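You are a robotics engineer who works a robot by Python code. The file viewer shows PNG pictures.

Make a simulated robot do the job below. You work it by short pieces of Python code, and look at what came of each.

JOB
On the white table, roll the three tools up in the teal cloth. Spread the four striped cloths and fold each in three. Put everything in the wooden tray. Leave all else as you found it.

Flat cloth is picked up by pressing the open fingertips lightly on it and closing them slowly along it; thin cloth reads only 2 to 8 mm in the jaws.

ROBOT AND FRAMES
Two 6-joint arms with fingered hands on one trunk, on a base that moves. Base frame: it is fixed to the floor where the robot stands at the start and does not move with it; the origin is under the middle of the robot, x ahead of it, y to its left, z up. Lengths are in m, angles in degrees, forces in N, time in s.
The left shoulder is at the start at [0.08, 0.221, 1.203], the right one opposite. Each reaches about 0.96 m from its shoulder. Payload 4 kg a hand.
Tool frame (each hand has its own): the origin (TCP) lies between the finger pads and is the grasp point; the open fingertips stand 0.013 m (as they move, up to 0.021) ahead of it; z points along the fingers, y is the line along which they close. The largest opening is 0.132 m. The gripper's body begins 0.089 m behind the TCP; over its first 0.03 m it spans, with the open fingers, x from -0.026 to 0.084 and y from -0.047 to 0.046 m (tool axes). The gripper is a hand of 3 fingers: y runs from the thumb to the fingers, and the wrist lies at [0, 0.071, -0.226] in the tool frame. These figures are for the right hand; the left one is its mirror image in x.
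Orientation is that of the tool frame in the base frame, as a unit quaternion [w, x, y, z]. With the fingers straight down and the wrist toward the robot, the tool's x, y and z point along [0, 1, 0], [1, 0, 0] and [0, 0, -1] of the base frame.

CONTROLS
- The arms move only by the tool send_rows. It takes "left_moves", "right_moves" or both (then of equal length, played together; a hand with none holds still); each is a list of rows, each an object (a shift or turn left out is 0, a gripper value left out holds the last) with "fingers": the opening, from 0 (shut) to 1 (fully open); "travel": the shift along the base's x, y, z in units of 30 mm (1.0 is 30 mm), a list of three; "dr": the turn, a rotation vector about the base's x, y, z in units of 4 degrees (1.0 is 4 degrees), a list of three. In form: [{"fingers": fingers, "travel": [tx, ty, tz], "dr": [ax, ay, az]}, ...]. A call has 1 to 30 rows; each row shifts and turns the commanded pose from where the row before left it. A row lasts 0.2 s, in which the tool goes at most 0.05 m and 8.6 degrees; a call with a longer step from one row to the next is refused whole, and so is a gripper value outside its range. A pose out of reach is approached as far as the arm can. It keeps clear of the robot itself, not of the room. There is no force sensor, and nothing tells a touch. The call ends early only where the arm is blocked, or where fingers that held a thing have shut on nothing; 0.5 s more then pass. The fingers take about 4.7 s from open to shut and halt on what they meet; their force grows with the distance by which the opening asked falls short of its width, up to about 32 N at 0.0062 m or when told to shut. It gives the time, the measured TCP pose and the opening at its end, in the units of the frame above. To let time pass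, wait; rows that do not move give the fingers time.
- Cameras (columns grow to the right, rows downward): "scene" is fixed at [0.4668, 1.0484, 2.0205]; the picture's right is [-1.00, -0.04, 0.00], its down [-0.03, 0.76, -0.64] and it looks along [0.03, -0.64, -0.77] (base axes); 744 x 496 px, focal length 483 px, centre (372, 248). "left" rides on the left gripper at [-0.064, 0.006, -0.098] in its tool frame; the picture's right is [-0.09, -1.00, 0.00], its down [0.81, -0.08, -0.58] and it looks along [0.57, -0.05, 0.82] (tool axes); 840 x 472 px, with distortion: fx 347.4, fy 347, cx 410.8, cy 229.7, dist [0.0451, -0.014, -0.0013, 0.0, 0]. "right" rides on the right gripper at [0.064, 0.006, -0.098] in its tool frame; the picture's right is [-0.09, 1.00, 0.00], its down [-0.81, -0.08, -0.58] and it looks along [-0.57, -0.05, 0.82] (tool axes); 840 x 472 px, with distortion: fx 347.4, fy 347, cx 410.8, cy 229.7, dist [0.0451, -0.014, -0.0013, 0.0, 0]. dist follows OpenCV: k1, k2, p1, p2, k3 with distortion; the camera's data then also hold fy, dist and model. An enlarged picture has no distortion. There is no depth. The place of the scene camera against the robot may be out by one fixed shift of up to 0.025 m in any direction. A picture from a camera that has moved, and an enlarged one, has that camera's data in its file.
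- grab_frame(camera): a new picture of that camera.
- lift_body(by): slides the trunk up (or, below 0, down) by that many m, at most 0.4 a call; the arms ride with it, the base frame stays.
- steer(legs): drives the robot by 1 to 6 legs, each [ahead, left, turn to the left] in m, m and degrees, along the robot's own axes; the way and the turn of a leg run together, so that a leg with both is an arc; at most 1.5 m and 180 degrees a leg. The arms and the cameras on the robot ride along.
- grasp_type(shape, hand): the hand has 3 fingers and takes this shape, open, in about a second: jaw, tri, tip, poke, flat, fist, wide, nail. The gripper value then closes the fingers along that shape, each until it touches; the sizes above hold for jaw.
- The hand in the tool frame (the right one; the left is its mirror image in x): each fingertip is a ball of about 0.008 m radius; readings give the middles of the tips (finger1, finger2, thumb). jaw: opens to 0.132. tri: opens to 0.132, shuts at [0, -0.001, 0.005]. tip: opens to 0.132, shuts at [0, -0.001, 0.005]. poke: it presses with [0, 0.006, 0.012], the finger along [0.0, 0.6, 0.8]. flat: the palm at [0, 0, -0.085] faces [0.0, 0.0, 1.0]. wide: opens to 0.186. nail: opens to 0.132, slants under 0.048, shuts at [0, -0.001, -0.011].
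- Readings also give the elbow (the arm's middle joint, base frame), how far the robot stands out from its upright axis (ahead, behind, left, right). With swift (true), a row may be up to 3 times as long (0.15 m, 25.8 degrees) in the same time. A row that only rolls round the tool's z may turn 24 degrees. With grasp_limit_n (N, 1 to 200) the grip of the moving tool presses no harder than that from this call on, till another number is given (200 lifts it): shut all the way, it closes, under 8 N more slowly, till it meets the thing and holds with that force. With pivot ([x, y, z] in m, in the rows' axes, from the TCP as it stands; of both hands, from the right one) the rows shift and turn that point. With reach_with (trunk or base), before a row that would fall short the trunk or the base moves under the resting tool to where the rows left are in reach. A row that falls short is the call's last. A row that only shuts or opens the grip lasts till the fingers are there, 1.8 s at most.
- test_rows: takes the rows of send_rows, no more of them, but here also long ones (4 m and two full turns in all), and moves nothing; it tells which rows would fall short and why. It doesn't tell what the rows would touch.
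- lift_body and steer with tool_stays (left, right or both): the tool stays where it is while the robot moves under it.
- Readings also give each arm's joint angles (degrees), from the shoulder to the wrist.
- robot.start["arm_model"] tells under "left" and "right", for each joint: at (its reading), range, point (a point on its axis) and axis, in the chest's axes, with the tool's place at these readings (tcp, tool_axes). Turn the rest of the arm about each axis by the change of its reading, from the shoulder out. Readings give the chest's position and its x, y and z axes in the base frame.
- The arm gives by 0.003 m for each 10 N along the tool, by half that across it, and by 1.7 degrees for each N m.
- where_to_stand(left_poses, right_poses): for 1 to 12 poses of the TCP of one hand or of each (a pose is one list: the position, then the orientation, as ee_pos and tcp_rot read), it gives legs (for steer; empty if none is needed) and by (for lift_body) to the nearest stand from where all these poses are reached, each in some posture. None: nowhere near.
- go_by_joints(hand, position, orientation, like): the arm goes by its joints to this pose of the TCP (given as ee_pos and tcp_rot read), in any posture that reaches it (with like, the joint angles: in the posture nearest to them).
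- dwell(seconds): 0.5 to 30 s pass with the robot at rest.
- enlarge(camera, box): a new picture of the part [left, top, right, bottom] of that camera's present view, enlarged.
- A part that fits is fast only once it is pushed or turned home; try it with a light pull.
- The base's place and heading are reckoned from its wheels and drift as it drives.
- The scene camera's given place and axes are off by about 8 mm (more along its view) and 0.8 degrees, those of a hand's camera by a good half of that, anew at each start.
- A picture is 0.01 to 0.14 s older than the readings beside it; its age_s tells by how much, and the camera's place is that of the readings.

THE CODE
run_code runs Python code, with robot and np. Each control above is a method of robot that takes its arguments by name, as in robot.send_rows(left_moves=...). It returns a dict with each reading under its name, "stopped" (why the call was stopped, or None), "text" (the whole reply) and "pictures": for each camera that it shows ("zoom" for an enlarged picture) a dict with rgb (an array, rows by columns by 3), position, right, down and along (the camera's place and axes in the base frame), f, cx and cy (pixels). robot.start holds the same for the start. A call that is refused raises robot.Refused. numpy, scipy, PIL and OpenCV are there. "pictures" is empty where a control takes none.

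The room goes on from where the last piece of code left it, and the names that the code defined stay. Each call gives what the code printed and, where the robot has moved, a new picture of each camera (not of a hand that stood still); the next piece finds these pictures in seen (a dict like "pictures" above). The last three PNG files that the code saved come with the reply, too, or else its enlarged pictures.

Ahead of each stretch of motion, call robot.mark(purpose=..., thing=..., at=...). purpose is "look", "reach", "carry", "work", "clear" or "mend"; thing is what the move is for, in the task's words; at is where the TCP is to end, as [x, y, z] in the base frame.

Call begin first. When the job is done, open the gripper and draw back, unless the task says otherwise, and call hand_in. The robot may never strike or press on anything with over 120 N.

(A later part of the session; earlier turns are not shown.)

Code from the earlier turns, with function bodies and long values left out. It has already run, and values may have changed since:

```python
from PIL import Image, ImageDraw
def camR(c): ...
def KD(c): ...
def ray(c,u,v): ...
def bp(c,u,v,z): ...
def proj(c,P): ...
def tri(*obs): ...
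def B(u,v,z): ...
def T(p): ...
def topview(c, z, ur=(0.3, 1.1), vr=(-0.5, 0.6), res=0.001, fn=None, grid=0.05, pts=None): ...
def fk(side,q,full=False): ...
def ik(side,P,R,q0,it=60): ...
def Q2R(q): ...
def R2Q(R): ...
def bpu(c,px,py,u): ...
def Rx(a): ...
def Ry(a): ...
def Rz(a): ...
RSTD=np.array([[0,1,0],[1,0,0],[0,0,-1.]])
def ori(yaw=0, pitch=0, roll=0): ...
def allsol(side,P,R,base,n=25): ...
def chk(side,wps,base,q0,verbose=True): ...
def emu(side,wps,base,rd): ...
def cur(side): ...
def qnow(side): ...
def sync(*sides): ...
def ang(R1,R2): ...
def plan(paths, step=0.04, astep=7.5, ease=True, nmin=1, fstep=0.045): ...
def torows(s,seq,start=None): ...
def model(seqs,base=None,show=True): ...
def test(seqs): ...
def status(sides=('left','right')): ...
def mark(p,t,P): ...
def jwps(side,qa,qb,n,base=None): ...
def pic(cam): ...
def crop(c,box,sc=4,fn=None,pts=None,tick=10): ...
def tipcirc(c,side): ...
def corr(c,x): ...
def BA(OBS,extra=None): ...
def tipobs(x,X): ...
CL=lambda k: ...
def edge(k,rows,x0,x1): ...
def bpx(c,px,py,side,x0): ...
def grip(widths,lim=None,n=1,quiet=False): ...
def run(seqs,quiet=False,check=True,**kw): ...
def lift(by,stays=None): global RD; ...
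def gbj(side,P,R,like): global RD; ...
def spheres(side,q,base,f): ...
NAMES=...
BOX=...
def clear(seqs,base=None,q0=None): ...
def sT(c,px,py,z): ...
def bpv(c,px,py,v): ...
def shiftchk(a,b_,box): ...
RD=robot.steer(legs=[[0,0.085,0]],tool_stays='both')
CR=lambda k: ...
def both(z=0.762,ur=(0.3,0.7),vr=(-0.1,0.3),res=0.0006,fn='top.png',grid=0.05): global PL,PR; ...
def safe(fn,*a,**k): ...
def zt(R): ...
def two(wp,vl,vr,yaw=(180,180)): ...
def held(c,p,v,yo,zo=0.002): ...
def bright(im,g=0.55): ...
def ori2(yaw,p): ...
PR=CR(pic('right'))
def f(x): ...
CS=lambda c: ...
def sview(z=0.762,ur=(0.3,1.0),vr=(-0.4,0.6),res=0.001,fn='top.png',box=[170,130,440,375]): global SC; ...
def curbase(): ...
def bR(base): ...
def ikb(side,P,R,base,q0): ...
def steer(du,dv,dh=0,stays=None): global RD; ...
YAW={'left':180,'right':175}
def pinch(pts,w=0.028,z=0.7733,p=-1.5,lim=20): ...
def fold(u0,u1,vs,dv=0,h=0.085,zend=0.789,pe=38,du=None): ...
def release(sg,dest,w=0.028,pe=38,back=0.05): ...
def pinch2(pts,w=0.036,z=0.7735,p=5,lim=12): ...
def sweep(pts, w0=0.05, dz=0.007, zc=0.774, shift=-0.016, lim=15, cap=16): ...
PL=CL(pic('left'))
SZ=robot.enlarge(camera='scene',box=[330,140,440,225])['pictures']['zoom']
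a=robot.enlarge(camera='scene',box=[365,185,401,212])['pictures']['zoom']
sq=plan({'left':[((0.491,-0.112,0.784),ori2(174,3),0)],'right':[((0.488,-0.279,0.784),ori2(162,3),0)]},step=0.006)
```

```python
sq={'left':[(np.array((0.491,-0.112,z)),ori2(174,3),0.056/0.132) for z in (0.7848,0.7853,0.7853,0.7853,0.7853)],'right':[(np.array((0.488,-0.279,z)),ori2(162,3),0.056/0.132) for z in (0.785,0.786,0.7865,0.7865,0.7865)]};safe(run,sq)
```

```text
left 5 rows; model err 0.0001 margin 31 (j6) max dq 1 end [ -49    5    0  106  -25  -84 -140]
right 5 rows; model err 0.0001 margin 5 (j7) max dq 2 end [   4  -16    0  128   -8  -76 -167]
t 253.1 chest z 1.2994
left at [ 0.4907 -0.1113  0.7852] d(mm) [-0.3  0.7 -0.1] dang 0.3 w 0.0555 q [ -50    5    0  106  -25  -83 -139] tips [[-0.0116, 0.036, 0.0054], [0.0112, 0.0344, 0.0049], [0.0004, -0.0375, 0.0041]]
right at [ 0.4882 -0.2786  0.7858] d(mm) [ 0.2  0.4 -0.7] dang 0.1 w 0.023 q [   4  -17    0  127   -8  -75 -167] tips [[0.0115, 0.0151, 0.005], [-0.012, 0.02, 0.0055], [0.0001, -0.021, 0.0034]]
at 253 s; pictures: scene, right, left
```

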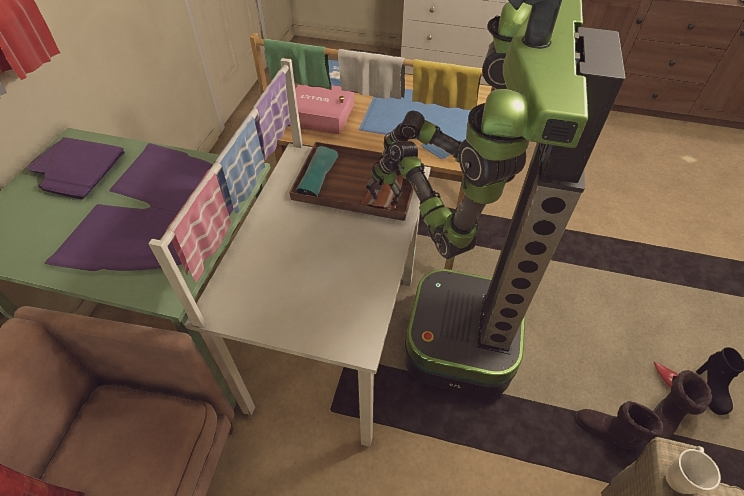

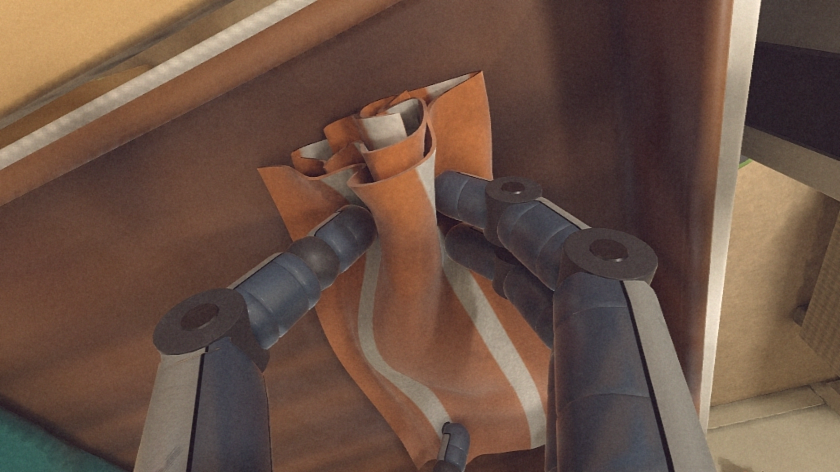

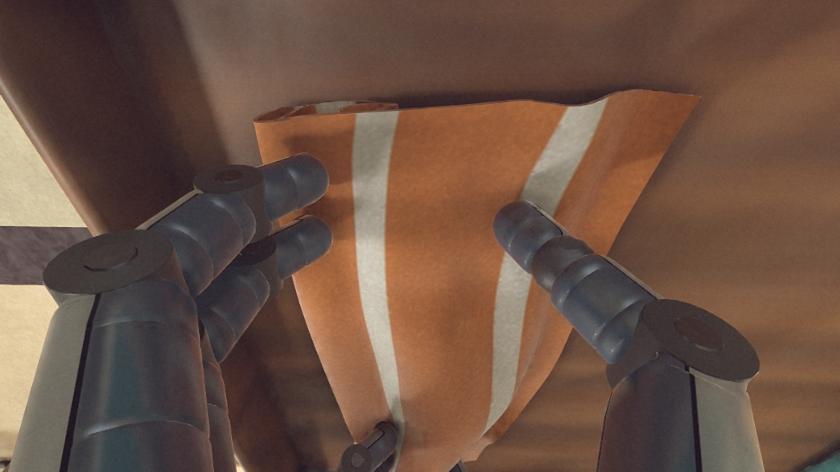

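```python
r=run({'right':[(np.array((0.488,-0.279,0.7855)),ori2(162,3),0.062/0.132)]});print(r['text'])
```

```text
right 1 rows; model err 0.0001 margin 5 (j7) max dq 1 end [   4  -16    0  128   -8  -76 -167]
t 253.9 chest z 1.2994
right at [ 0.488  -0.2793  0.7855] d(mm) [-0.  -0.3  0. ] dang 0.1 w 0.0605 q [   5  -17    0  127   -8  -75 -167] tips [[0.0114, 0.0371, 0.0062], [-0.0117, 0.0382, 0.0058], [0.0001, -0.0402, 0.0042]]
time_s: 253.9
left_ee_pos: [0.4587, -0.2069, 0.7852]
left_tcp_rot: [-0.014, -0.592, 0.806, 0.023]
left_width: 0.0556
left_shape: jaw
left_fingertips: [[-0.0116, 0.036, 0.0054], [0.0116, 0.0363, 0.005], [0.0004, -0.0375, 0.0041]]
left_joint angles: [-49.7, 5.1, 0.0, 105.6, -25.0, -83.1, -139.3]
left_elbow: [0.242, 0.103, 0.923]
right_ee_pos: [0.4225, -0.371, 0.7855]
right_tcp_rot: [-0.013, -0.503, 0.864, 0.023]
right_width: 0.0605
right_shape: jaw
right_fingertips: [[0.0114, 0.0371, 0.0062], [-0.0117, 0.0382, 0.0058], [0.0001, -0.0402, 0.0042]]
right_joint angles: [4.6, -16.7, 0.0, 127.4, -8.3, -74.6, -167.1]
right_elbow: [0.05, -0.248, 0.923]
right joints allow a turn about the tool's z of: [70.0, 0.0]
trunk travel left (down, up): [-0.546, 0.294]
robot x, y, heading: [0.0855, -0.0346, -11.4]
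stands out: [0.48, 0.29, 0.32, 0.35]
chest position: [0.0862, -0.0362, 1.2994]
chest axes: [[0.9795, -0.2016, -0.0012], [0.2016, 0.9795, 0.0007], [0.0011, -0.0009, 1.0]]
at 254 s; pictures: scene, right
```

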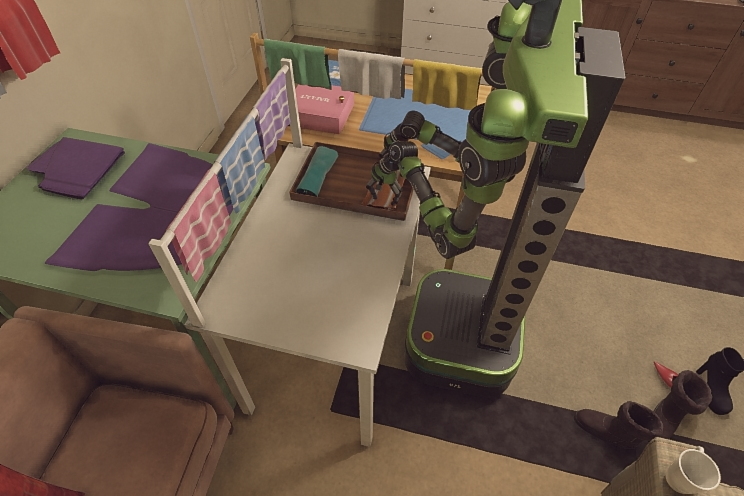

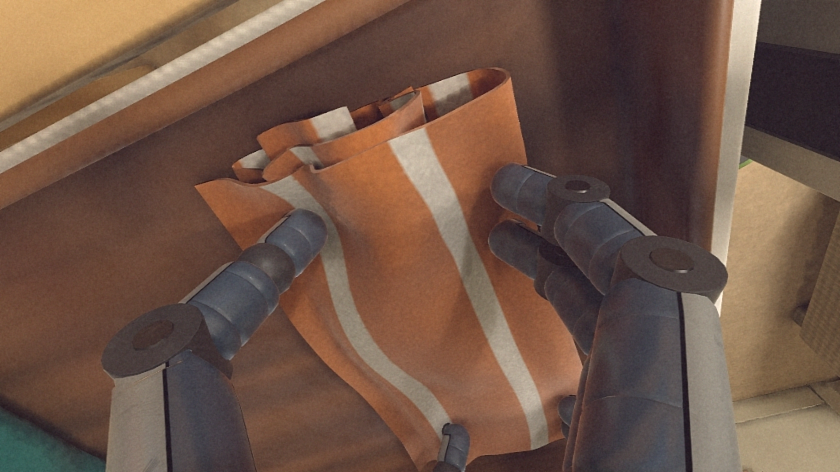

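```python
mark('clear','the folded orange cloth',(0.49,-0.279,0.835))
sq=plan({'left':[((0.493,-0.105,0.835),ori2(174,2),0.05)],'right':[((0.49,-0.279,0.835),ori2(162,2),0.05)]},step=0.016);safe(run,sq)
both(z=0.775,ur=(0.38,0.66),vr=(-0.37,-0.02),res=0.0005)
a=robot.enlarge(camera='left',box=[260,30,620,190])['pictures']['zoom'];Image.fromarray(bright(a['rgb'],0.7)).save('a.png')
a=robot.enlarge(camera='right',box=[230,15,560,175])['pictures']['zoom'];Image.fromarray(bright(a['rgb'],0.7)).save('b.png')
```

```text
left 5 rows; model err 0.0001 margin 25 (j6) max dq 2 end [ -49    7    0  113  -25  -90 -144]
right 5 rows; model err 0.0001 margin 4 (j7) max dq 2 end [   4  -13    0  134   -8  -84 -168]
t 255.7 chest z 1.2994
left at [ 0.493  -0.1044  0.835 ] d(mm) [0.  0.6 0. ] dang 0.4 w 0.0504 q [ -49    6    0  112  -25  -90 -143] tips [[-0.0116, 0.0329, 0.0059], [0.0115, 0.0334, 0.005], [0.0004, -0.0345, 0.0036]]
right at [ 0.4901 -0.2786  0.8344] d(mm) [ 0.1  0.4 -0.6] dang 0.1 w 0.0504 q [   4  -14    0  134   -8  -82 -168] tips [[0.0116, 0.0338, 0.005], [-0.0122, 0.0326, 0.0049], [0.001, -0.0343, 0.0038]]
at 256 s; pictures: scene, right, left, top.png, a.png, b.png
```

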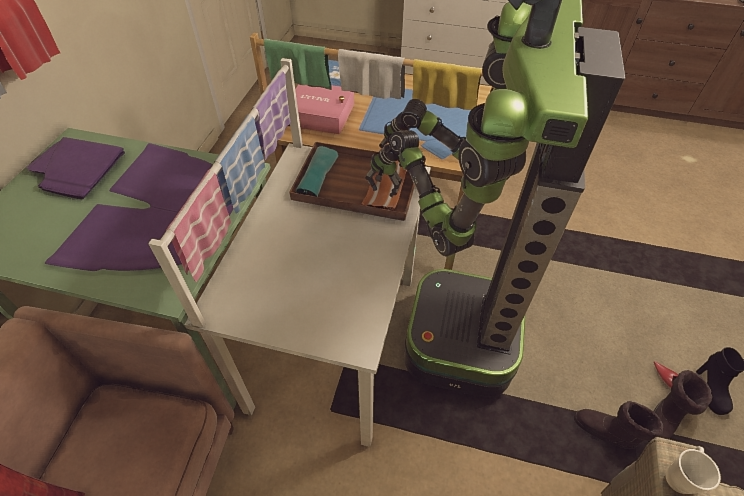

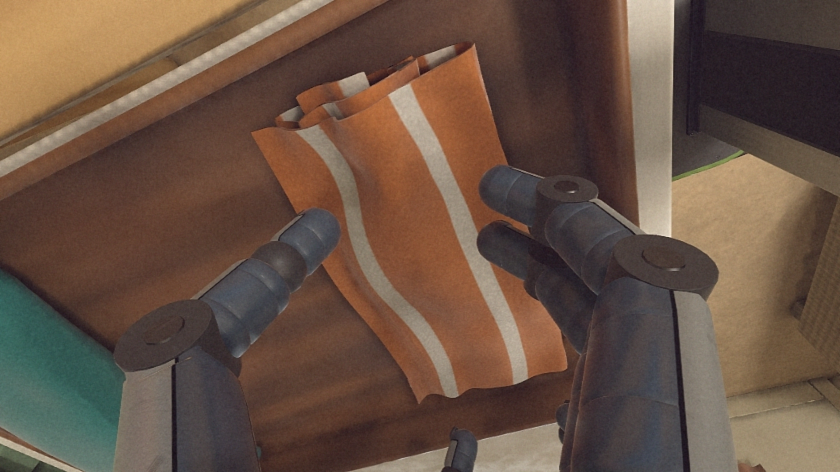

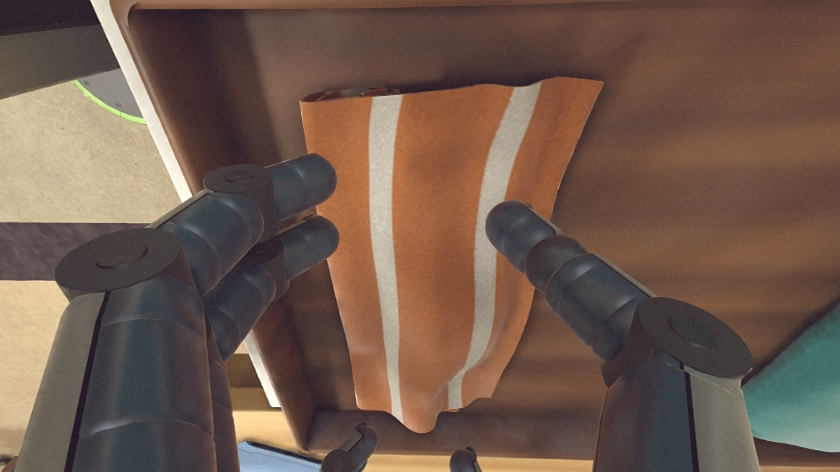

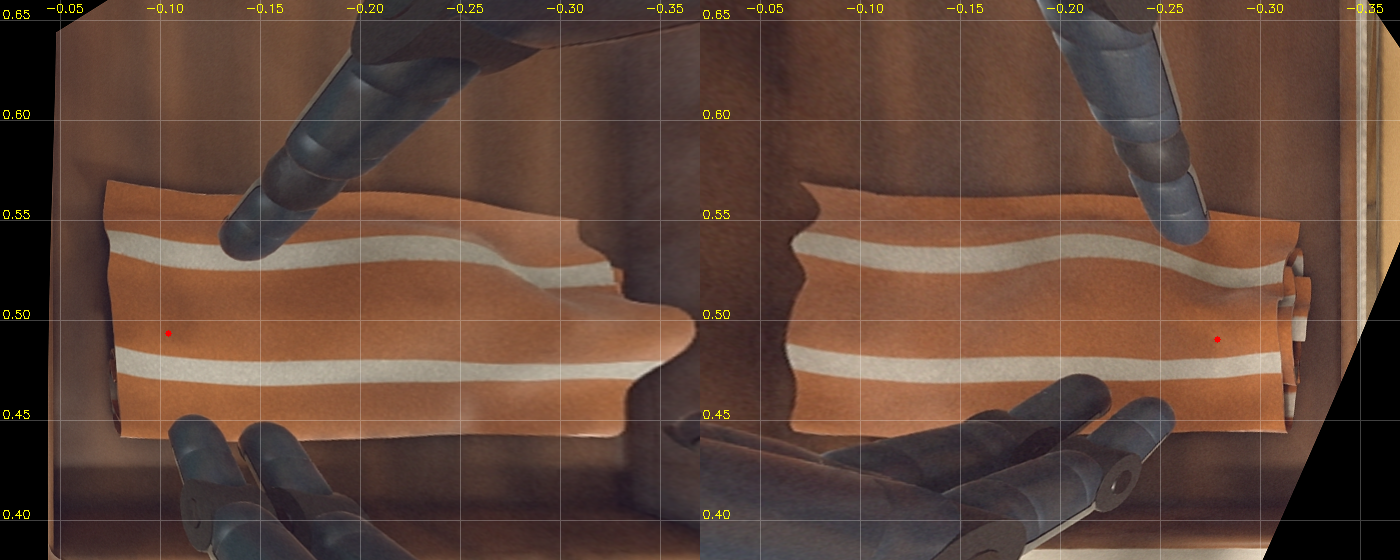

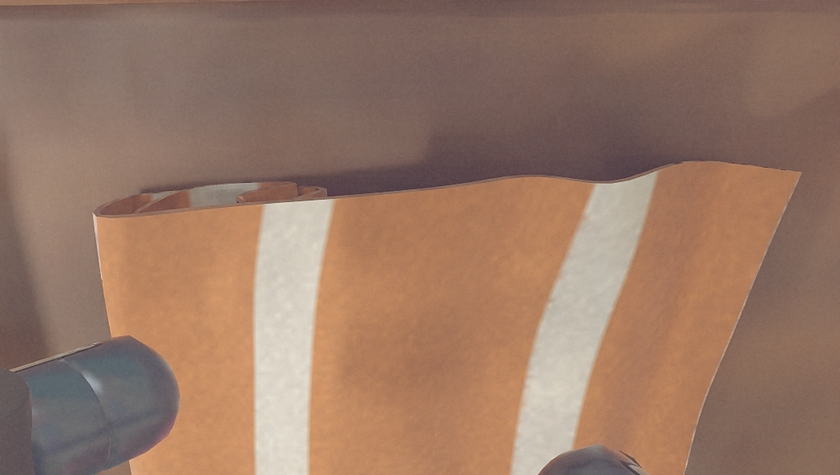

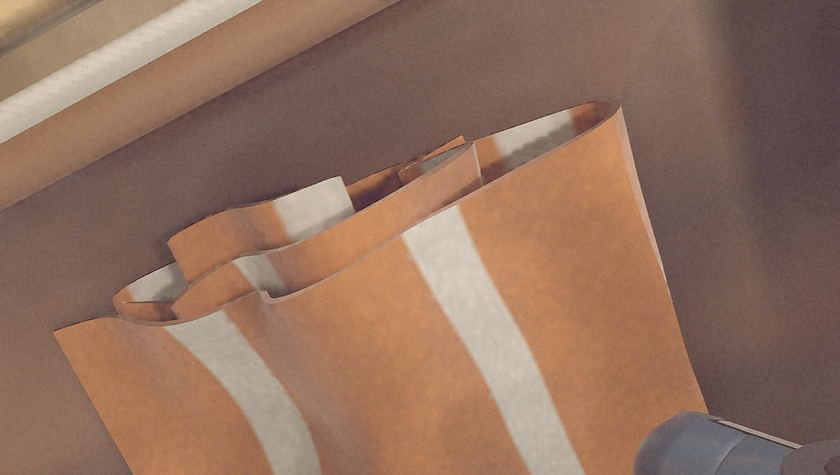

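```python
import inspect
status()
```

```text
left at [ 0.493  -0.1044  0.835 ] d(mm) [0.  0.6 0. ] dang 0.4 w 0.0504 q [ -49    6    0  112  -25  -90 -143] tips [[-0.0116, 0.0329, 0.0059], [0.0115, 0.0334, 0.005], [0.0004, -0.0345, 0.0036]]
right at [ 0.4901 -0.2786  0.8344] d(mm) [ 0.1  0.4 -0.6] dang 0.1 w 0.0504 q [   4  -14    0  134   -8  -82 -168] tips [[0.0116, 0.0338, 0.005], [-0.0122, 0.0326, 0.0049], [0.001, -0.0343, 0.0038]]
at 256 s; pictures: none, as the robot has not moved
```

```python
both(z=0.775,ur=(0.38,0.76),vr=(-0.37,-0.02),res=0.0005)
Image.fromarray(np.hstack([PL['rgb'],PR['rgb']])).save('hands.png')
z=robot.enlarge(camera='scene',box=[150,100,470,380])['pictures']['zoom'];Image.fromarray(z['rgb']).save('scene.png')
```

```text
at 256 s; pictures: top.png, hands.png, scene.png
```

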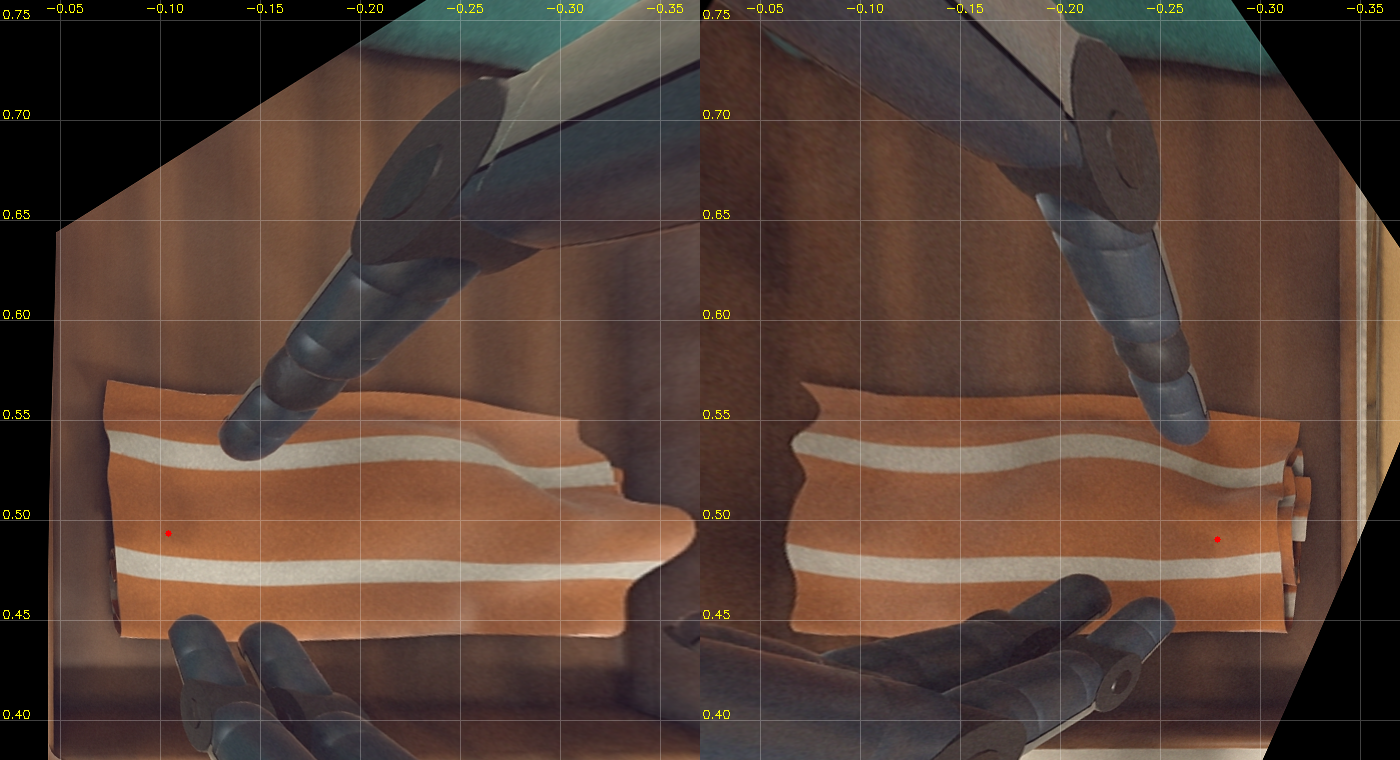

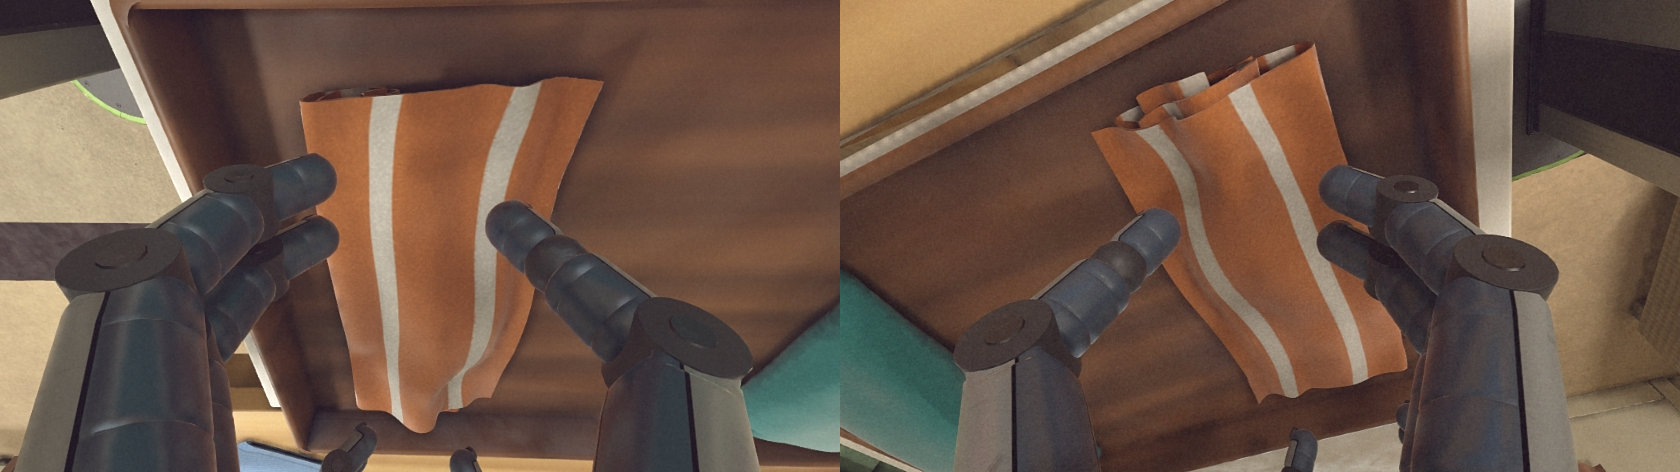

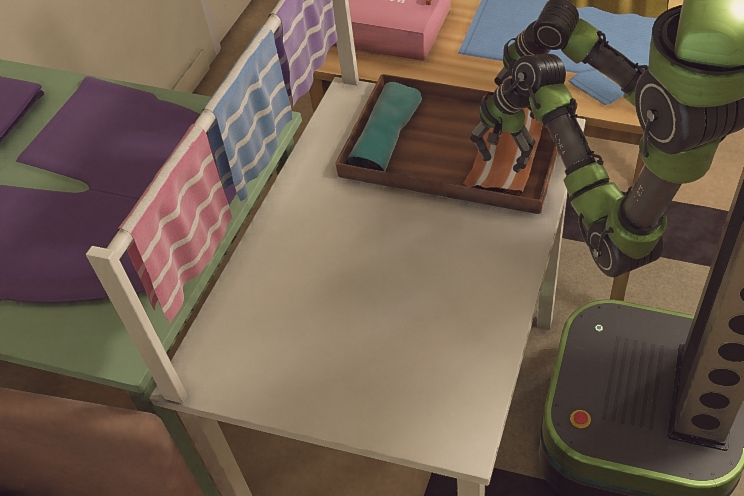

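```python
a=robot.enlarge(camera='right',box=[235,25,495,175])['pictures']['zoom'];Image.fromarray(bright(a['rgb']) if False else a['rgb']).save('a.png')
b=robot.enlarge(camera='left',box=[285,55,465,155])['pictures']['zoom'];Image.fromarray(b['rgb']).save('b.png')
c=robot.enlarge(camera='scene',box=[340,150,400,220])['pictures']['zoom'];Image.fromarray(c['rgb']).save('c.png')
```

```text
at 256 s; pictures: a.png, b.png, c.png
```

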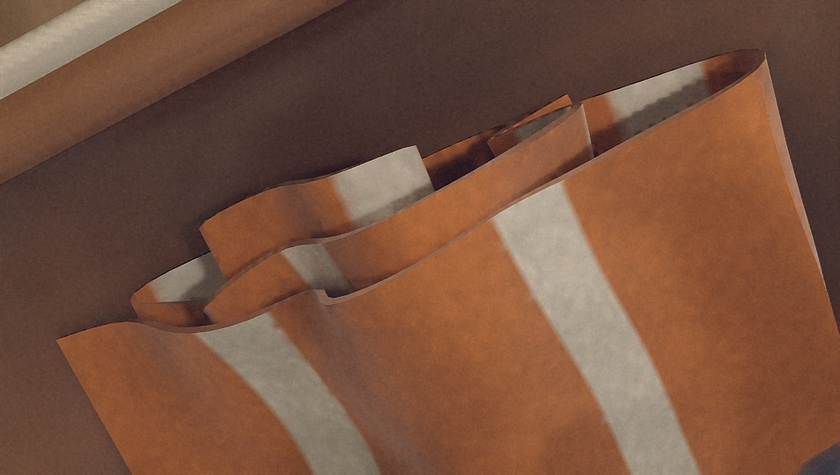

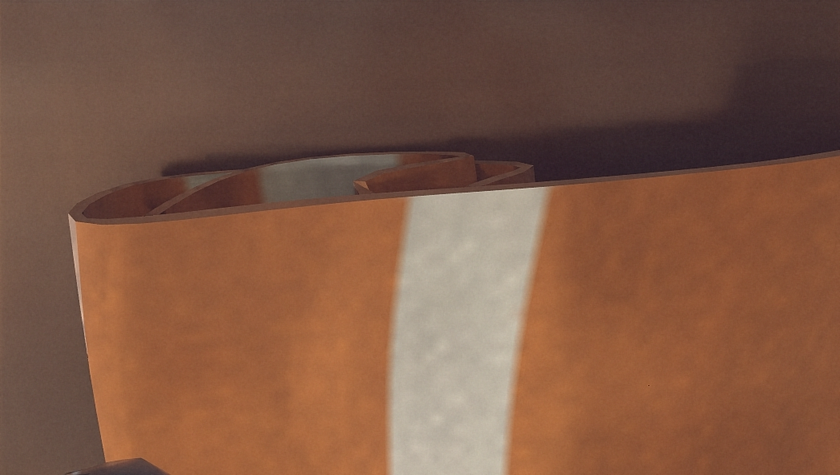

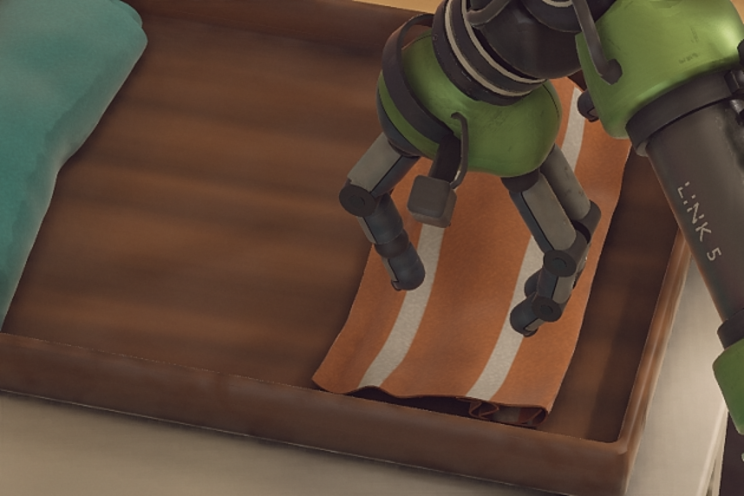

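```python
print(BOX);print(NAMES);print(curbase())
am=robot.start['arm_model']
for s in ('left','right'):
    print(s,[ (j['range']) for j in am[s]['joints']] if 'joints' in am[s] else am[s])
print({k:v for k,v in RD.items() if k not in('pictures','text')})
Image.fromarray(pic('scene')['rgb']).save('scene.png')
```

```text
{'table': ((0.355, -0.36, 0.7), (0.955, 0.545, 0.761)), 'rail': ((0.895, -0.36, 0.89), (0.945, 0.545, 1.125)), 'postL': ((0.895, 0.51, 0.76), (0.945, 0.55, 1.14)), 'postR': ((0.895, -0.36, 0.76), (0.945, -0.32, 1.14)), 'trayL': ((0.388, -0.048, 0.76), (0.834, -0.04, 0.802)), 'trayR': ((0.388, -0.351, 0.76), (0.834, -0.343, 0.802)), 'trayN': ((0.398, -0.351, 0.76), (0.406, -0.04, 0.802)), 'trayF': ((0.826, -0.351, 0.76), (0.834, -0.04, 0.802)), 'wpost': ((0.165, -0.41, 0.76), (0.195, -0.368, 1.2)), 'wrail': ((0.18, -0.42, 1.02), (1.03, -0.362, 1.19))}
['elbow', 'fa1', 'fa2', 'fa3', 'fa4', 'wrist', 'ua1', 'ua2', 'j7', 'palm', 'palmF', 'palmT', 'cam', 'f1', 'f2', 'th', 'k1', 'k2', 'kt']
(0.09180455802812185, -0.018365814037531996, -0.1301403436434381, 1.2994, array([[ 1.    ,  0.0023,  0.0014],
       [-0.0023,  1.    , -0.0007],
       [-0.0014,  0.0007,  1.    ]]))
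left {'at': [40.99, 37.01, 0.0, 77.04, -30.14, -114.75, -46.43], 'range': [[-107.0, 107.0], [-66.0, 124.0], [0.0, 0.0], [2.0, 147.0], [-164.0, 164.0], [-115.0, 115.0], [-172.0, 172.0]], 'point': [[0.0767, 0.2199, 0.098], [0.0769, 0.22, -0.0056], [0.1283, 0.2645, -0.0952], [0.2709, 0.3881, -0.2815], [0.358, 0.4638, -0.2713], [0.5181, 0.6031, -0.176], [0.494, 0.6243, -0.2382]], 'axis': [[-0.0026, -0.0007, 1.0], [0.6559, -0.7548, 0.0011], [0.0, 0.0, 0.0], [0.6559, -0.7548, 0.0011], [-0.6882, -0.5987, -0.4098], [0.7229, -0.5182, -0.4571], [0.3438, -0.3041, 0.8884]], 'slides': [False, False, False, False, False, False, False], 'tcp': [0.5281, 0.6854, -0.3974], 'tool_axes': [[-0.0641, 0.9363, 0.3453], [0.9387, -0.0609, 0.3394], [0.3388, 0.3458, -0.875]]}
right {'at': [2.74, 78.07, 0.0, 131.97, 1.91, 110.1, -1.5], 'range': [[-107.0, 107.0], [-66.0, 124.0], [0.0, 0.0], [2.0, 147.0], [-164.0, 164.0], [-115.0, 115.0], [-172.0, 172.0]], 'point': [[0.0767, -0.2217, 0.0977], [0.0769, -0.2217, -0.0059], [0.1869, -0.2269, -0.0288], [0.4513, -0.2396, -0.0453], [0.4292, -0.2386, 0.0684], [0.3124, -0.2332, 0.2694], [0.2676, -0.2332, 0.2156]], 'axis': [[0.0026, 0.0007, -1.0], [-0.0479, -0.9989, -0.0008], [0.0, 0.0, 0.0], [-0.0479, -0.9989, -0.0008], [-0.5022, 0.0234, 0.8644], [-0.019, -0.9997, 0.016], [-0.6392, -0.0001, -0.769]], 'slides': [False, False, False, False, False, False, False], 'tcp': [0.2427, -0.2331, 0.0435], 'tool_axes': [[-0.0011, 1.0, 0.0008], [1.0, 0.0011, 0.0046], [0.0046, 0.0008, -1.0]]}
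{'stopped': None, 'time_s': 255.7, 'left_ee_pos': [0.4623, -0.2006, 0.835], 'left_tcp_rot': [-0.009, -0.592, 0.806, 0.017], 'left_width': 0.0504, 'left_shape': 'jaw', 'left_fingertips': [[-0.0116, 0.0329, 0.0059], [0.0115, 0.0334, 0.005], [0.0004, -0.0345, 0.0036]], 'left_joint angles': [-49.2, 6.5, 0.0, 112.5, -25.1, -89.6, -143.2], 'left_elbow': [0.247, 0.095, 0.925], 'right_ee_pos': [0.4247, -0.3707, 0.8344], 'right_tcp_rot': [-0.008, -0.503, 0.864, 0.015], 'right_width': 0.0504, 'right_shape': 'jaw', 'right_fingertips': [[0.0116, 0.0338, 0.005], [-0.0122, 0.0326, 0.0049], [0.001, -0.0343, 0.0038]], 'right_joint angles': [4.3, -14.3, 0.0, 134.0, -8.4, -82.4, -168.0], 'right_elbow': [0.065, -0.252, 0.921], "left joints allow a turn about the tool's z of": [30.0, -50.0], "right joints allow a turn about the tool's z of": [60.0, 0.0], 'trunk travel left (down, up)': [-0.546, 0.294], 'robot x, y, heading': [0.0855, -0.0346, -11.4], 'stands out': [0.48, 0.29, 0.32, 0.35], 'chest position': [0.0863, -0.0363, 1.2994], 'chest axes': [[0.9795, -0.2016, -0.0014], [0.2016, 0.9795, 0.0007], [0.0012, -0.001, 1.0]]}
at 256 s; pictures: scene.png
```

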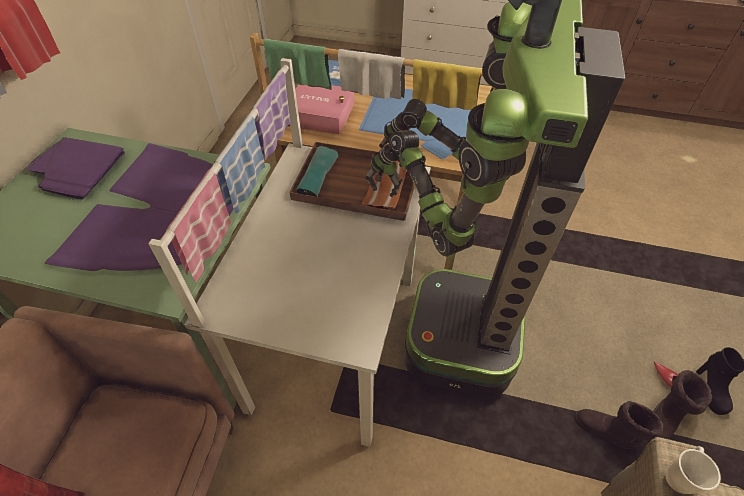

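```python
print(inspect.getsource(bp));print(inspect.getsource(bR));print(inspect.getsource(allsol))
sc=CS(pic('scene'))
for px in [(578,416),(620,445),(655,368),(524,360),(410,345)]:
    print(px,np.round(bp(sc,px,0.03),3) if True else 0)
```

```text
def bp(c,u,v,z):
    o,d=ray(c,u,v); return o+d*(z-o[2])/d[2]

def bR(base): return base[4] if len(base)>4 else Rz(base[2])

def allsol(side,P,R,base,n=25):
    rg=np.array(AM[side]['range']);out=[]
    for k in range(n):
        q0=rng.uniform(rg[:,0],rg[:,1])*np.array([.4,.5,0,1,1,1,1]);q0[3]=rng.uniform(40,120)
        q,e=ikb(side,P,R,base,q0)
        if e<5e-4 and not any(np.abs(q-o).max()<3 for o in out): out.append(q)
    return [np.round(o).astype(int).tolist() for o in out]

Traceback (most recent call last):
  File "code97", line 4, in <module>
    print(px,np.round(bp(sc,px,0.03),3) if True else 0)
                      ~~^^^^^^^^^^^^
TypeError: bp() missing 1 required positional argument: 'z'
at 256 s; pictures: none, as the robot has not moved
```

```python
for px in [(578,416),(620,445),(655,368),(524,360),(410,345)]:
    print(px,np.round(bp(sc,*px,0.03),3))
vc=0.13
for ub,cz in [(-0.08,1.30),(-0.15,1.30),(-0.15,1.2)]:
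  base=(ub,vc,0,cz);print('base',base)
  for s,sg in(('left',1),('right',-1)):
    for p in (90,75,60):
        print(s,p,allsol(s,(0.342,vc+sg*0.08,0.76),ori(180,p),base,15))
```

```text
(578, 416) [-0.379  0.278  0.03 ]
(620, 445) [-0.52  0.39  0.03]
(655, 368) [-0.773  0.044  0.03 ]
(524, 360) [-0.194  0.03   0.03 ]
(410, 345) [ 0.32  -0.024  0.03 ]
base (-0.08, 0.13, 0, 1.3)
left 90 [[-50, -16, 0, 70, 36, 89, 142], [-50, -16, 0, 70, -144, -89, -38]]
left 75 [[-53, -23, 0, 87, 49, 72, 132], [-53, -23, 0, 87, -131, -72, -49]]
left 60 [[-51, -27, 0, 101, -114, -57, -63], [-51, -27, 0, 101, 66, 57, 117]]
right 90 [[-50, -16, 0, 70, 36, 89, 142], [-50, -16, 0, 70, -144, -89, -38]]
right 75 [[-53, -23, 0, 87, 49, 72, 131], [-53, -23, 0, 87, -131, -72, -49]]
right 60 [[-51, -27, 0, 101, 66, 57, 117], [-51, -27, 0, 101, -114, -57, -63]]
base (-0.15, 0.13, 0, 1.3)
left 90 [[-37, -9, 0, 64, -152, -83, -29], [-37, -9, 0, 64, 28, 83, 151]]
left 75 [[-38, -17, 0, 82, -140, -61, -40], [-38, -17, 0, 82, 40, 61, 140]]
left 60 [[-37, -20, 0, 96, 60, 44, 122], [-38, -20, 0, 96, -120, -44, -58]]
right 90 [[-37, -9, 0, 64, 28, 83, 150], [-37, -9, 0, 64, -152, -83, -30]]
right 75 [[-39, -16, 0, 82, -140, -62, -40], [-39, -16, 0, 82, 40, 62, 140]]
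right 60 [[-38, -20, 0, 96, -120, -44, -59], [-38, -20, 0, 96, 60, 44, 121]]
base (-0.15, 0.13, 0, 1.2)
left 90 [[-37, -18, 0, 91, 30, 67, 142], [-37, -18, 0, 91, -150, -67, -39]]
left 75 [[-38, -22, 0, 105, 48, 49, 126], [-38, -22, 0, 105, -132, -50, -54]]
left 60 [[-37, -23, 0, 116, -103, -38, -81], [-37, -23, 0, 116, 77, 38, 99]]
right 90 [[-37, -18, 0, 91, 30, 67, 141], [-37, -18, 0, 91, -150, -67, -39]]
right 75 [[-39, -22, 0, 105, 48, 50, 126], [-39, -22, 0, 105, -132, -50, -54]]
right 60 [[-38, -23, 0, 116, -103, -38, -81], [-38, -23, 0, 116, 77, 38, 99]]
at 256 s; pictures: none, as the robot has not moved
```

```python
zz=robot.enlarge(camera='scene',box=[480,330,744,496])['pictures']['zoom'];Image.fromarray(zz['rgb']).save('scene.png')
vc=0.13
for ub,cz in [(-0.03,1.30),(-0.03,1.38)]:
  base=(ub,vc,0,cz);print('base',base)
  for s,sg in(('left',1),('right',-1)):
    v=vc+sg*0.086;y=YAW[s]
    wps=[((0.385,v,0.774),ori(y,-2)),((0.21,v,0.81),ori(y,0)),((0.3,v,0.88),ori(y,-10)),((0.44,v,0.793),ori(y,-38)),((0.40,v,0.86),ori(y,0)),((0.31,v,0.80),ori(y,60)),((0.342,v,0.76),ori(y,85)),((0.342,v,0.92),ori(y,60))]
    print(s);chk(s,wps,base,[-30,0,0,110,-20,-85,-150])
```

```text
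base (-0.03, 0.13, 0, 1.3)
left
   [0.385 0.216 0.774] [ -26  -10    0  120  -16  -76 -155] err 0.000 elb [0.02 0.36 0.92] wr [0.32 0.22 1.  ]
   [0.21  0.216 0.81 ] [ -56  -33    0  142  -32  -85 -128] err 0.000 elb [-0.05  0.49  0.96] wr [0.14 0.22 1.04]
   [0.3   0.216 0.88 ] [ -31   -9    0  140  -15 -104 -156] err 0.000 elb [0.03 0.36 0.92] wr [0.27 0.22 1.11]
   [0.44  0.216 0.793] [ -16   19    0   88    0 -105 -164] err 0.000 elb [0.2  0.31 0.95] wr [0.52 0.22 1.01]
   [0.4   0.216 0.86 ] [ -25   -4    0  129  -16  -88 -159] err 0.000 elb [0.06 0.35 0.92] wr [0.33 0.22 1.09]
   [0.31  0.216 0.8  ] [ -77  -35    0  112 -103  -80  -74] err 0.000 elb [0.01 0.53 0.97] wr [0.08 0.22 0.85]
   [0.342 0.216 0.76 ] [ -65  -23    0   78 -132  -92  -48] err 0.000 elb [0.   0.45 0.93] wr [0.11 0.22 0.71]
   [0.342 0.216 0.92 ] [-65 -37   0 133 -98 -64 -92] err 0.000 elb [-0.04  0.53  0.97] wr [0.11 0.22 0.97]
right
   [0.385 0.044 0.774] [ -27  -10    0  120  -20  -78 -149] err 0.000 elb [ 0.03 -0.1   0.92] wr [0.32 0.05 1.  ]
   [0.21  0.044 0.81 ] [ -57  -32    0  142  -35  -89 -124] err 0.000 elb [-0.04 -0.23  0.96] wr [0.14 0.05 1.04]
   [0.3   0.044 0.88 ] [ -33   -9    0  140  -19 -106 -152] err 0.000 elb [ 0.03 -0.1   0.92] wr [0.27 0.05 1.11]
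   [0.44  0.044 0.793] [ -17   19    0   88   -4 -106 -161] err 0.000 elb [ 0.2  -0.05  0.95] wr [0.52 0.05 1.01]
   [0.4   0.044 0.86 ] [ -27   -3    0  129  -20  -90 -155] err 0.000 elb [ 0.06 -0.08  0.92] wr [0.33 0.05 1.09]
   [0.31  0.044 0.8  ] [ -78  -34    0  112 -102  -83  -72] err 0.000 elb [ 0.01 -0.27  0.96] wr [0.08 0.05 0.85]
   [0.342 0.044 0.76 ] [ -66  -22    0   78 -129  -95  -45] err 0.000 elb [ 0.   -0.19  0.93] wr [0.11 0.05 0.71]
   [0.342 0.044 0.92 ] [-66 -36   0 133 -98 -68 -89] err 0.000 elb [-0.03 -0.26  0.97] wr [0.11 0.05 0.97]
base (-0.03, 0.13, 0, 1.38)
left
   [0.385 0.216 0.774] [ -26  -12    0  108  -18  -63 -151] err 0.000 elb [0.01 0.37 1.  ] wr [0.32 0.22 1.  ]
   [0.21  0.216 0.81 ] [ -56  -35    0  129  -34  -73 -120] err 0.000 elb [-0.05  0.5   1.04] wr [0.14 0.22 1.04]
   [0.3   0.216 0.88 ] [ -31  -16    0  131  -15  -89 -152] err 0.000 elb [-0.01  0.38  1.  ] wr [0.27 0.22 1.11]
   [0.44  0.216 0.793] [ -16   18    0   76    0  -92 -164] err 0.000 elb [0.19 0.31 1.03] wr [0.52 0.22 1.01]
   [0.4   0.216 0.86 ] [ -25   -9    0  120  -17  -75 -155] err 0.000 elb [0.03 0.36 1.  ] wr [0.33 0.22 1.09]
   [0.31  0.216 0.8  ] [ -77  -30    0   95 -104  -83  -63] err 0.000 elb [0.01 0.5  1.03] wr [0.08 0.22 0.85]
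   [0.342 0.216 0.76 ] [ -65  -11    0   50 -130 -103  -36] err 0.000 elb [0.03 0.38 1.  ] wr [0.11 0.22 0.71]
   [0.342 0.216 0.92 ] [ -65  -36    0  119 -104  -67  -79] err 0.000 elb [-0.03  0.52  1.05] wr [0.11 0.22 0.97]
right
   [0.385 0.044 0.774] [ -27  -11    0  108  -21  -65 -144] err 0.000 elb [ 0.02 -0.11  1.  ] wr [0.32 0.05 1.  ]
   [0.21  0.044 0.81 ] [ -57  -33    0  129  -36  -77 -116] err 0.000 elb [-0.05 -0.24  1.04] wr [0.14 0.05 1.04]
   [0.3   0.044 0.88 ] [ -33  -15    0  130  -18  -91 -147] err 0.000 elb [-0.   -0.12  1.  ] wr [0.27 0.05 1.11]
   [0.44  0.044 0.793] [ -17   18    0   75   -4  -93 -160] err 0.000 elb [ 0.19 -0.05  1.03] wr [0.52 0.05 1.01]
   [0.4   0.044 0.86 ] [ -27   -8    0  119  -20  -77 -150] err 0.000 elb [ 0.03 -0.1   1.  ] wr [0.33 0.05 1.09]
   [0.31  0.044 0.8  ] [ -78  -29    0   95 -103  -86  -60] err 0.000 elb [ 0.02 -0.24  1.03] wr [0.08 0.05 0.85]
   [0.342 0.044 0.76 ] [ -66  -11    0   50 -127 -105  -32] err 0.000 elb [ 0.04 -0.12  1.  ] wr [0.11 0.05 0.71]
   [0.342 0.044 0.92 ] [ -66  -35    0  119 -102  -71  -76] err 0.000 elb [-0.03 -0.26  1.04] wr [0.11 0.05 0.97]
at 256 s; pictures: scene.png
```

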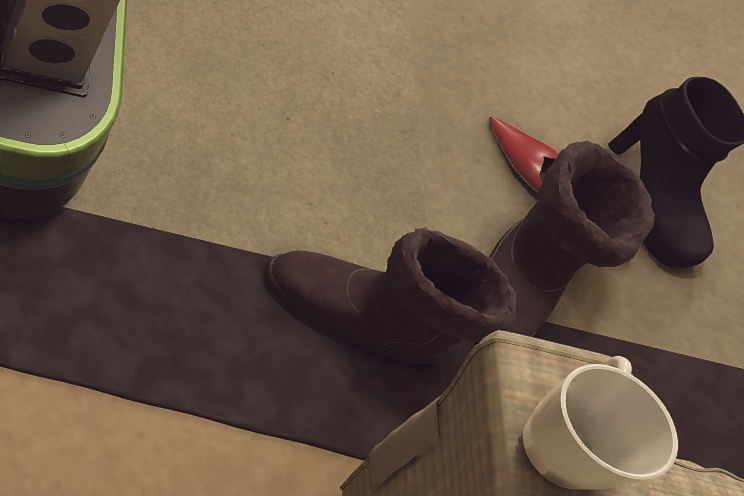

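```python
def orl(yaw,p,lean=0): # flipped hand, twist about tool z, pitch about v, lean (+ = fingers point to +v)
    return Ry(-p)@Rx(lean)@Rz(yaw)@RSTD
for ub in (0.0,0.05,0.09):
  base=(ub,-0.02,0,1.30);print('base',base)
  for u in (0.445,0.60):
    for p in (20,35):
      out=[]
      for s,v,opts in (('left',-0.115,[(180,0)]),('right',-0.276,[(180,-15),(170,-10),(165,0),(155,0)])):
        for y,l in opts:
            q,e=ikb(s,np.array([u,v,0.80]),orl(y,p,l),base,[-10,0,0,115,-20,-60,-150])
            out.append(f'{s[0]}{y},{l}:{np.round(q[[0,1,3,4,5,6]]).astype(int).tolist()} {e:.3f}')
      print(u,p,' | '.join(out))
print()
for ub,cz in [(-0.02,1.30),(-0.02,1.25),(-0.02,1.2),(0.0,1.3)]:
    base=(ub,vc,0,cz);print(base)
    s='left';v=vc+0.086
    chk(s,[((0.76,v,0.7733),ori(180,-1.5)),((0.52,v,0.789),ori(180,38)),((0.385,v,0.774),ori(180,-2)),((0.21,v,0.79),ori(180,-5)),((0.3,v,0.87),ori(180,-10)),((0.44,v,0.793),ori(180,-38))],base,[-10,30,0,60,-5,-85,-165])
```

```text
base (0.0, -0.02, 0, 1.3)
0.445 20 l180,0:[-55, 2, 106, -48, -71, -125] 0.000 | r180,-15:[-6, -23, 127, -23, -46, -170] 0.000 | r170,-10:[-4, -23, 128, -25, -47, -159] 0.000 | r165,0:[4, -23, 129, -8, -46, -165] 0.000 | r155,0:[1, -23, 128, -19, -50, -148] 0.000
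0.445 35 l180,0:[-60, -3, 103, -68, -65, -110] 0.000 | r180,-15:[-7, -31, 125, -47, -26, -144] 0.000 | r170,-10:[-5, -31, 125, -47, -27, -134] 0.000 | r165,0:[5, -31, 126, -13, -21, -158] 0.000 | r155,0:[1, -31, 126, -33, -27, -131] 0.000
0.6 20 l180,0:[-40, 18, 85, -41, -57, -132] 0.000 | r180,-15:[-4, 1, 106, -20, -48, -172] 0.013 | r170,-10:[-3, 1, 106, -22, -49, -163] 0.000 | r165,0:[2, 1, 107, -10, -49, -163] 0.000 | r155,0:[1, 2, 106, -19, -52, -149] 0.000
0.6 35 l180,0:[-43, 12, 86, -62, -49, -115] 0.000 | r180,-15:[-4, -6, 106, -34, -28, -158] 0.000 | r170,-10:[-3, -6, 106, -36, -30, -146] 0.000 | r165,0:[3, -7, 108, -15, -28, -156] 0.000 | r155,0:[1, -6, 108, -29, -33, -136] 0.000
base (0.05, -0.02, 0, 1.3)
0.445 20 l180,0:[-61, -2, 110, -51, -76, -121] 0.000 | r180,-15:[-8, -32, 132, -27, -44, -166] 0.000 | r170,-10:[-5, -32, 133, -27, -44, -156] 0.000 | r165,0:[5, -32, 134, -7, -43, -166] 0.000 | r155,0:[1, -31, 134, -20, -47, -147] 0.000
0.445 35 l180,0:[-68, -6, 107, -70, -72, -107] 0.000 | r180,-15:[-10, -39, 128, -57, -25, -133] 0.000 | r170,-10:[-7, -39, 129, -56, -25, -123] 0.000 | r165,0:[7, -40, 130, -10, -17, -161] 0.000 | r155,0:[2, -39, 130, -37, -23, -126] 0.000
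0.6 20 l180,0:[-44, 12, 93, -43, -62, -131] 0.000 | r180,-15:[-4, -7, 114, -20, -48, -172] 0.010 | r170,-10:[-3, -7, 114, -22, -49, -163] 0.000 | r165,0:[3, -7, 115, -9, -49, -164] 0.000 | r155,0:[1, -6, 114, -19, -53, -149] 0.000
0.6 35 l180,0:[-48, 7, 93, -63, -53, -114] 0.000 | r180,-15:[-5, -14, 113, -36, -28, -156] 0.000 | r170,-10:[-3, -14, 113, -37, -29, -144] 0.000 | r165,0:[3, -14, 115, -14, -27, -156] 0.000 | r155,0:[1, -14, 115, -29, -32, -135] 0.000
base (0.09, -0.02, 0, 1.3)
0.445 20 l180,0:[-67, -5, 113, -54, -81, -117] 0.000 | r180,-15:[-10, -39, 136, -31, -42, -160] 0.000 | r170,-10:[-7, -39, 136, -31, -42, -151] 0.000 | r165,0:[7, -39, 137, -6, -39, -167] 0.000 | r155,0:[2, -39, 137, -21, -43, -146] 0.000
0.445 35 l180,0:[-74, -8, 109, -72, -78, -105] 0.000 | r180,-15:[-14, -45, 131, -69, -27, -120] 0.000 | r170,-10:[-10, -46, 131, -67, -26, -111] 0.000 | r165,0:[10, -46, 132, 0, -12, -171] 0.000 | r155,0:[3, -46, 133, -43, -19, -120] 0.000
0.6 20 l180,0:[-48, 8, 98, -45, -65, -129] 0.000 | r180,-15:[-5, -13, 119, -21, -48, -172] 0.005 | r170,-10:[-3, -13, 120, -23, -49, -162] 0.000 | r165,0:[3, -13, 121, -9, -49, -164] 0.000 | r155,0:[1, -12, 120, -19, -52, -149] 0.000
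0.6 35 l180,0:[-52, 3, 97, -65, -57, -113] 0.000 | r180,-15:[-5, -20, 118, -38, -28, -153] 0.000 | r170,-10:[-4, -20, 118, -40, -29, -142] 0.000 | r165,0:[4, -21, 119, -14, -26, -157] 0.000 | r155,0:[1, -20, 120, -30, -31, -134] 0.000

(-0.02, 0.13, 0, 1.3)
   [0.76  0.216 0.773] [ -12   53    0   27  -11  -42 -163] err 0.000 elb [0.37 0.28 1.1 ] wr [0.7  0.22 1.  ]
   [0.52  0.216 0.789] [ -27  -13    0  109  -55  -33 -124] err 0.000 elb [0.02 0.37 0.92] wr [0.33 0.22 0.92]
   [0.385 0.216 0.774] [ -27  -12    0  122  -17  -76 -154] err 0.000 elb [0.02 0.37 0.92] wr [0.32 0.22 1.  ]
   [0.21  0.216 0.79 ] [ -53  -33    0  139  -27  -85 -130] err 0.000 elb [-0.04  0.49  0.96] wr [0.16 0.22 1.02]
   [0.3   0.216 0.87 ] [ -32  -12    0  141  -16 -102 -155] err 0.000 elb [0.02 0.37 0.92] wr [0.27 0.22 1.1 ]
   [0.44  0.216 0.793] [ -16   17    0   90    0 -106 -164] err 0.000 elb [0.2  0.31 0.95] wr [0.52 0.22 1.01]
(-0.02, 0.13, 0, 1.25)
   [0.76  0.216 0.773] [ -12   49    0   42   -9  -54 -165] err 0.000 elb [0.36 0.29 1.03] wr [0.7  0.22 1.  ]
   [0.52  0.216 0.789] [ -27  -12    0  117  -45  -38 -135] err 0.000 elb [0.02 0.37 0.87] wr [0.33 0.22 0.92]
   [0.385 0.216 0.774] [ -27   -9    0  128  -16  -85 -157] err 0.000 elb [0.04 0.36 0.87] wr [0.32 0.22 1.  ]
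   [0.21  0.216 0.79 ] [ -53  -30    0  147  -27  -94 -135] err 0.000 elb [-0.04  0.47  0.9 ] wr [0.16 0.22 1.02]
   [0.3   0.216 0.87 ] [ -32   -6    0  145  -17 -113 -158] err 0.005 elb [0.06 0.35 0.87] wr [0.27 0.22 1.1 ]
   [0.44  0.216 0.793] [ -16   19    0   96   -1 -113 -164] err 0.000 elb [0.21 0.31 0.9 ] wr [0.52 0.22 1.01]
(-0.02, 0.13, 0, 1.2)
   [0.76  0.216 0.773] [ -12   49    0   51   -8  -62 -167] err 0.000 elb [0.36 0.29 0.98] wr [0.7  0.22 1.  ]
   [0.52  0.216 0.789] [ -27  -10    0  124  -39  -44 -144] err 0.000 elb [0.03 0.36 0.82] wr [0.33 0.22 0.92]
   [0.385 0.216 0.774] [ -27   -5    0  134  -16  -94 -159] err 0.000 elb [0.06 0.35 0.82] wr [0.32 0.22 1.  ]
   [0.21  0.216 0.79 ] [ -53  -25    0  147  -28 -104 -140] err 0.051 elb [-0.02  0.45  0.84] wr [0.17 0.2  0.99]
   [0.3   0.216 0.87 ] [ -32    3    0  147  -19 -115 -162] err 0.056 elb [0.11 0.32 0.82] wr [0.28 0.21 1.1 ]
   [0.44  0.216 0.793] [ -16   22    0  101   -1 -115 -164] err 0.066 elb [0.23 0.3  0.86] wr [0.52 0.22 1.02]
(0.0, 0.13, 0, 1.3)
   [0.76  0.216 0.773] [ -12   45    0   42  -10  -49 -164] err 0.000 elb [0.36 0.29 1.06] wr [0.7  0.22 1.  ]
   [0.52  0.216 0.789] [ -28  -15    0  112  -57  -34 -122] err 0.000 elb [0.02 0.38 0.92] wr [0.33 0.22 0.92]
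   [0.385 0.216 0.774] [ -29  -14    0  124  -18  -76 -152] err 0.000 elb [0.03 0.38 0.92] wr [0.32 0.22 1.  ]
   [0.21  0.216 0.79 ] [ -59  -35    0  140  -29  -86 -124] err 0.000 elb [-0.02  0.51  0.96] wr [0.16 0.22 1.02]
   [0.3   0.216 0.87 ] [ -35  -15    0  143  -17 -103 -153] err 0.000 elb [0.03 0.38 0.92] wr [0.27 0.22 1.1 ]
   [0.44  0.216 0.793] [ -17   14    0   94   -1 -107 -163] err 0.000 elb [0.2  0.31 0.94] wr [0.52 0.22 1.01]
at 256 s; pictures: none, as the robot has not moved
```

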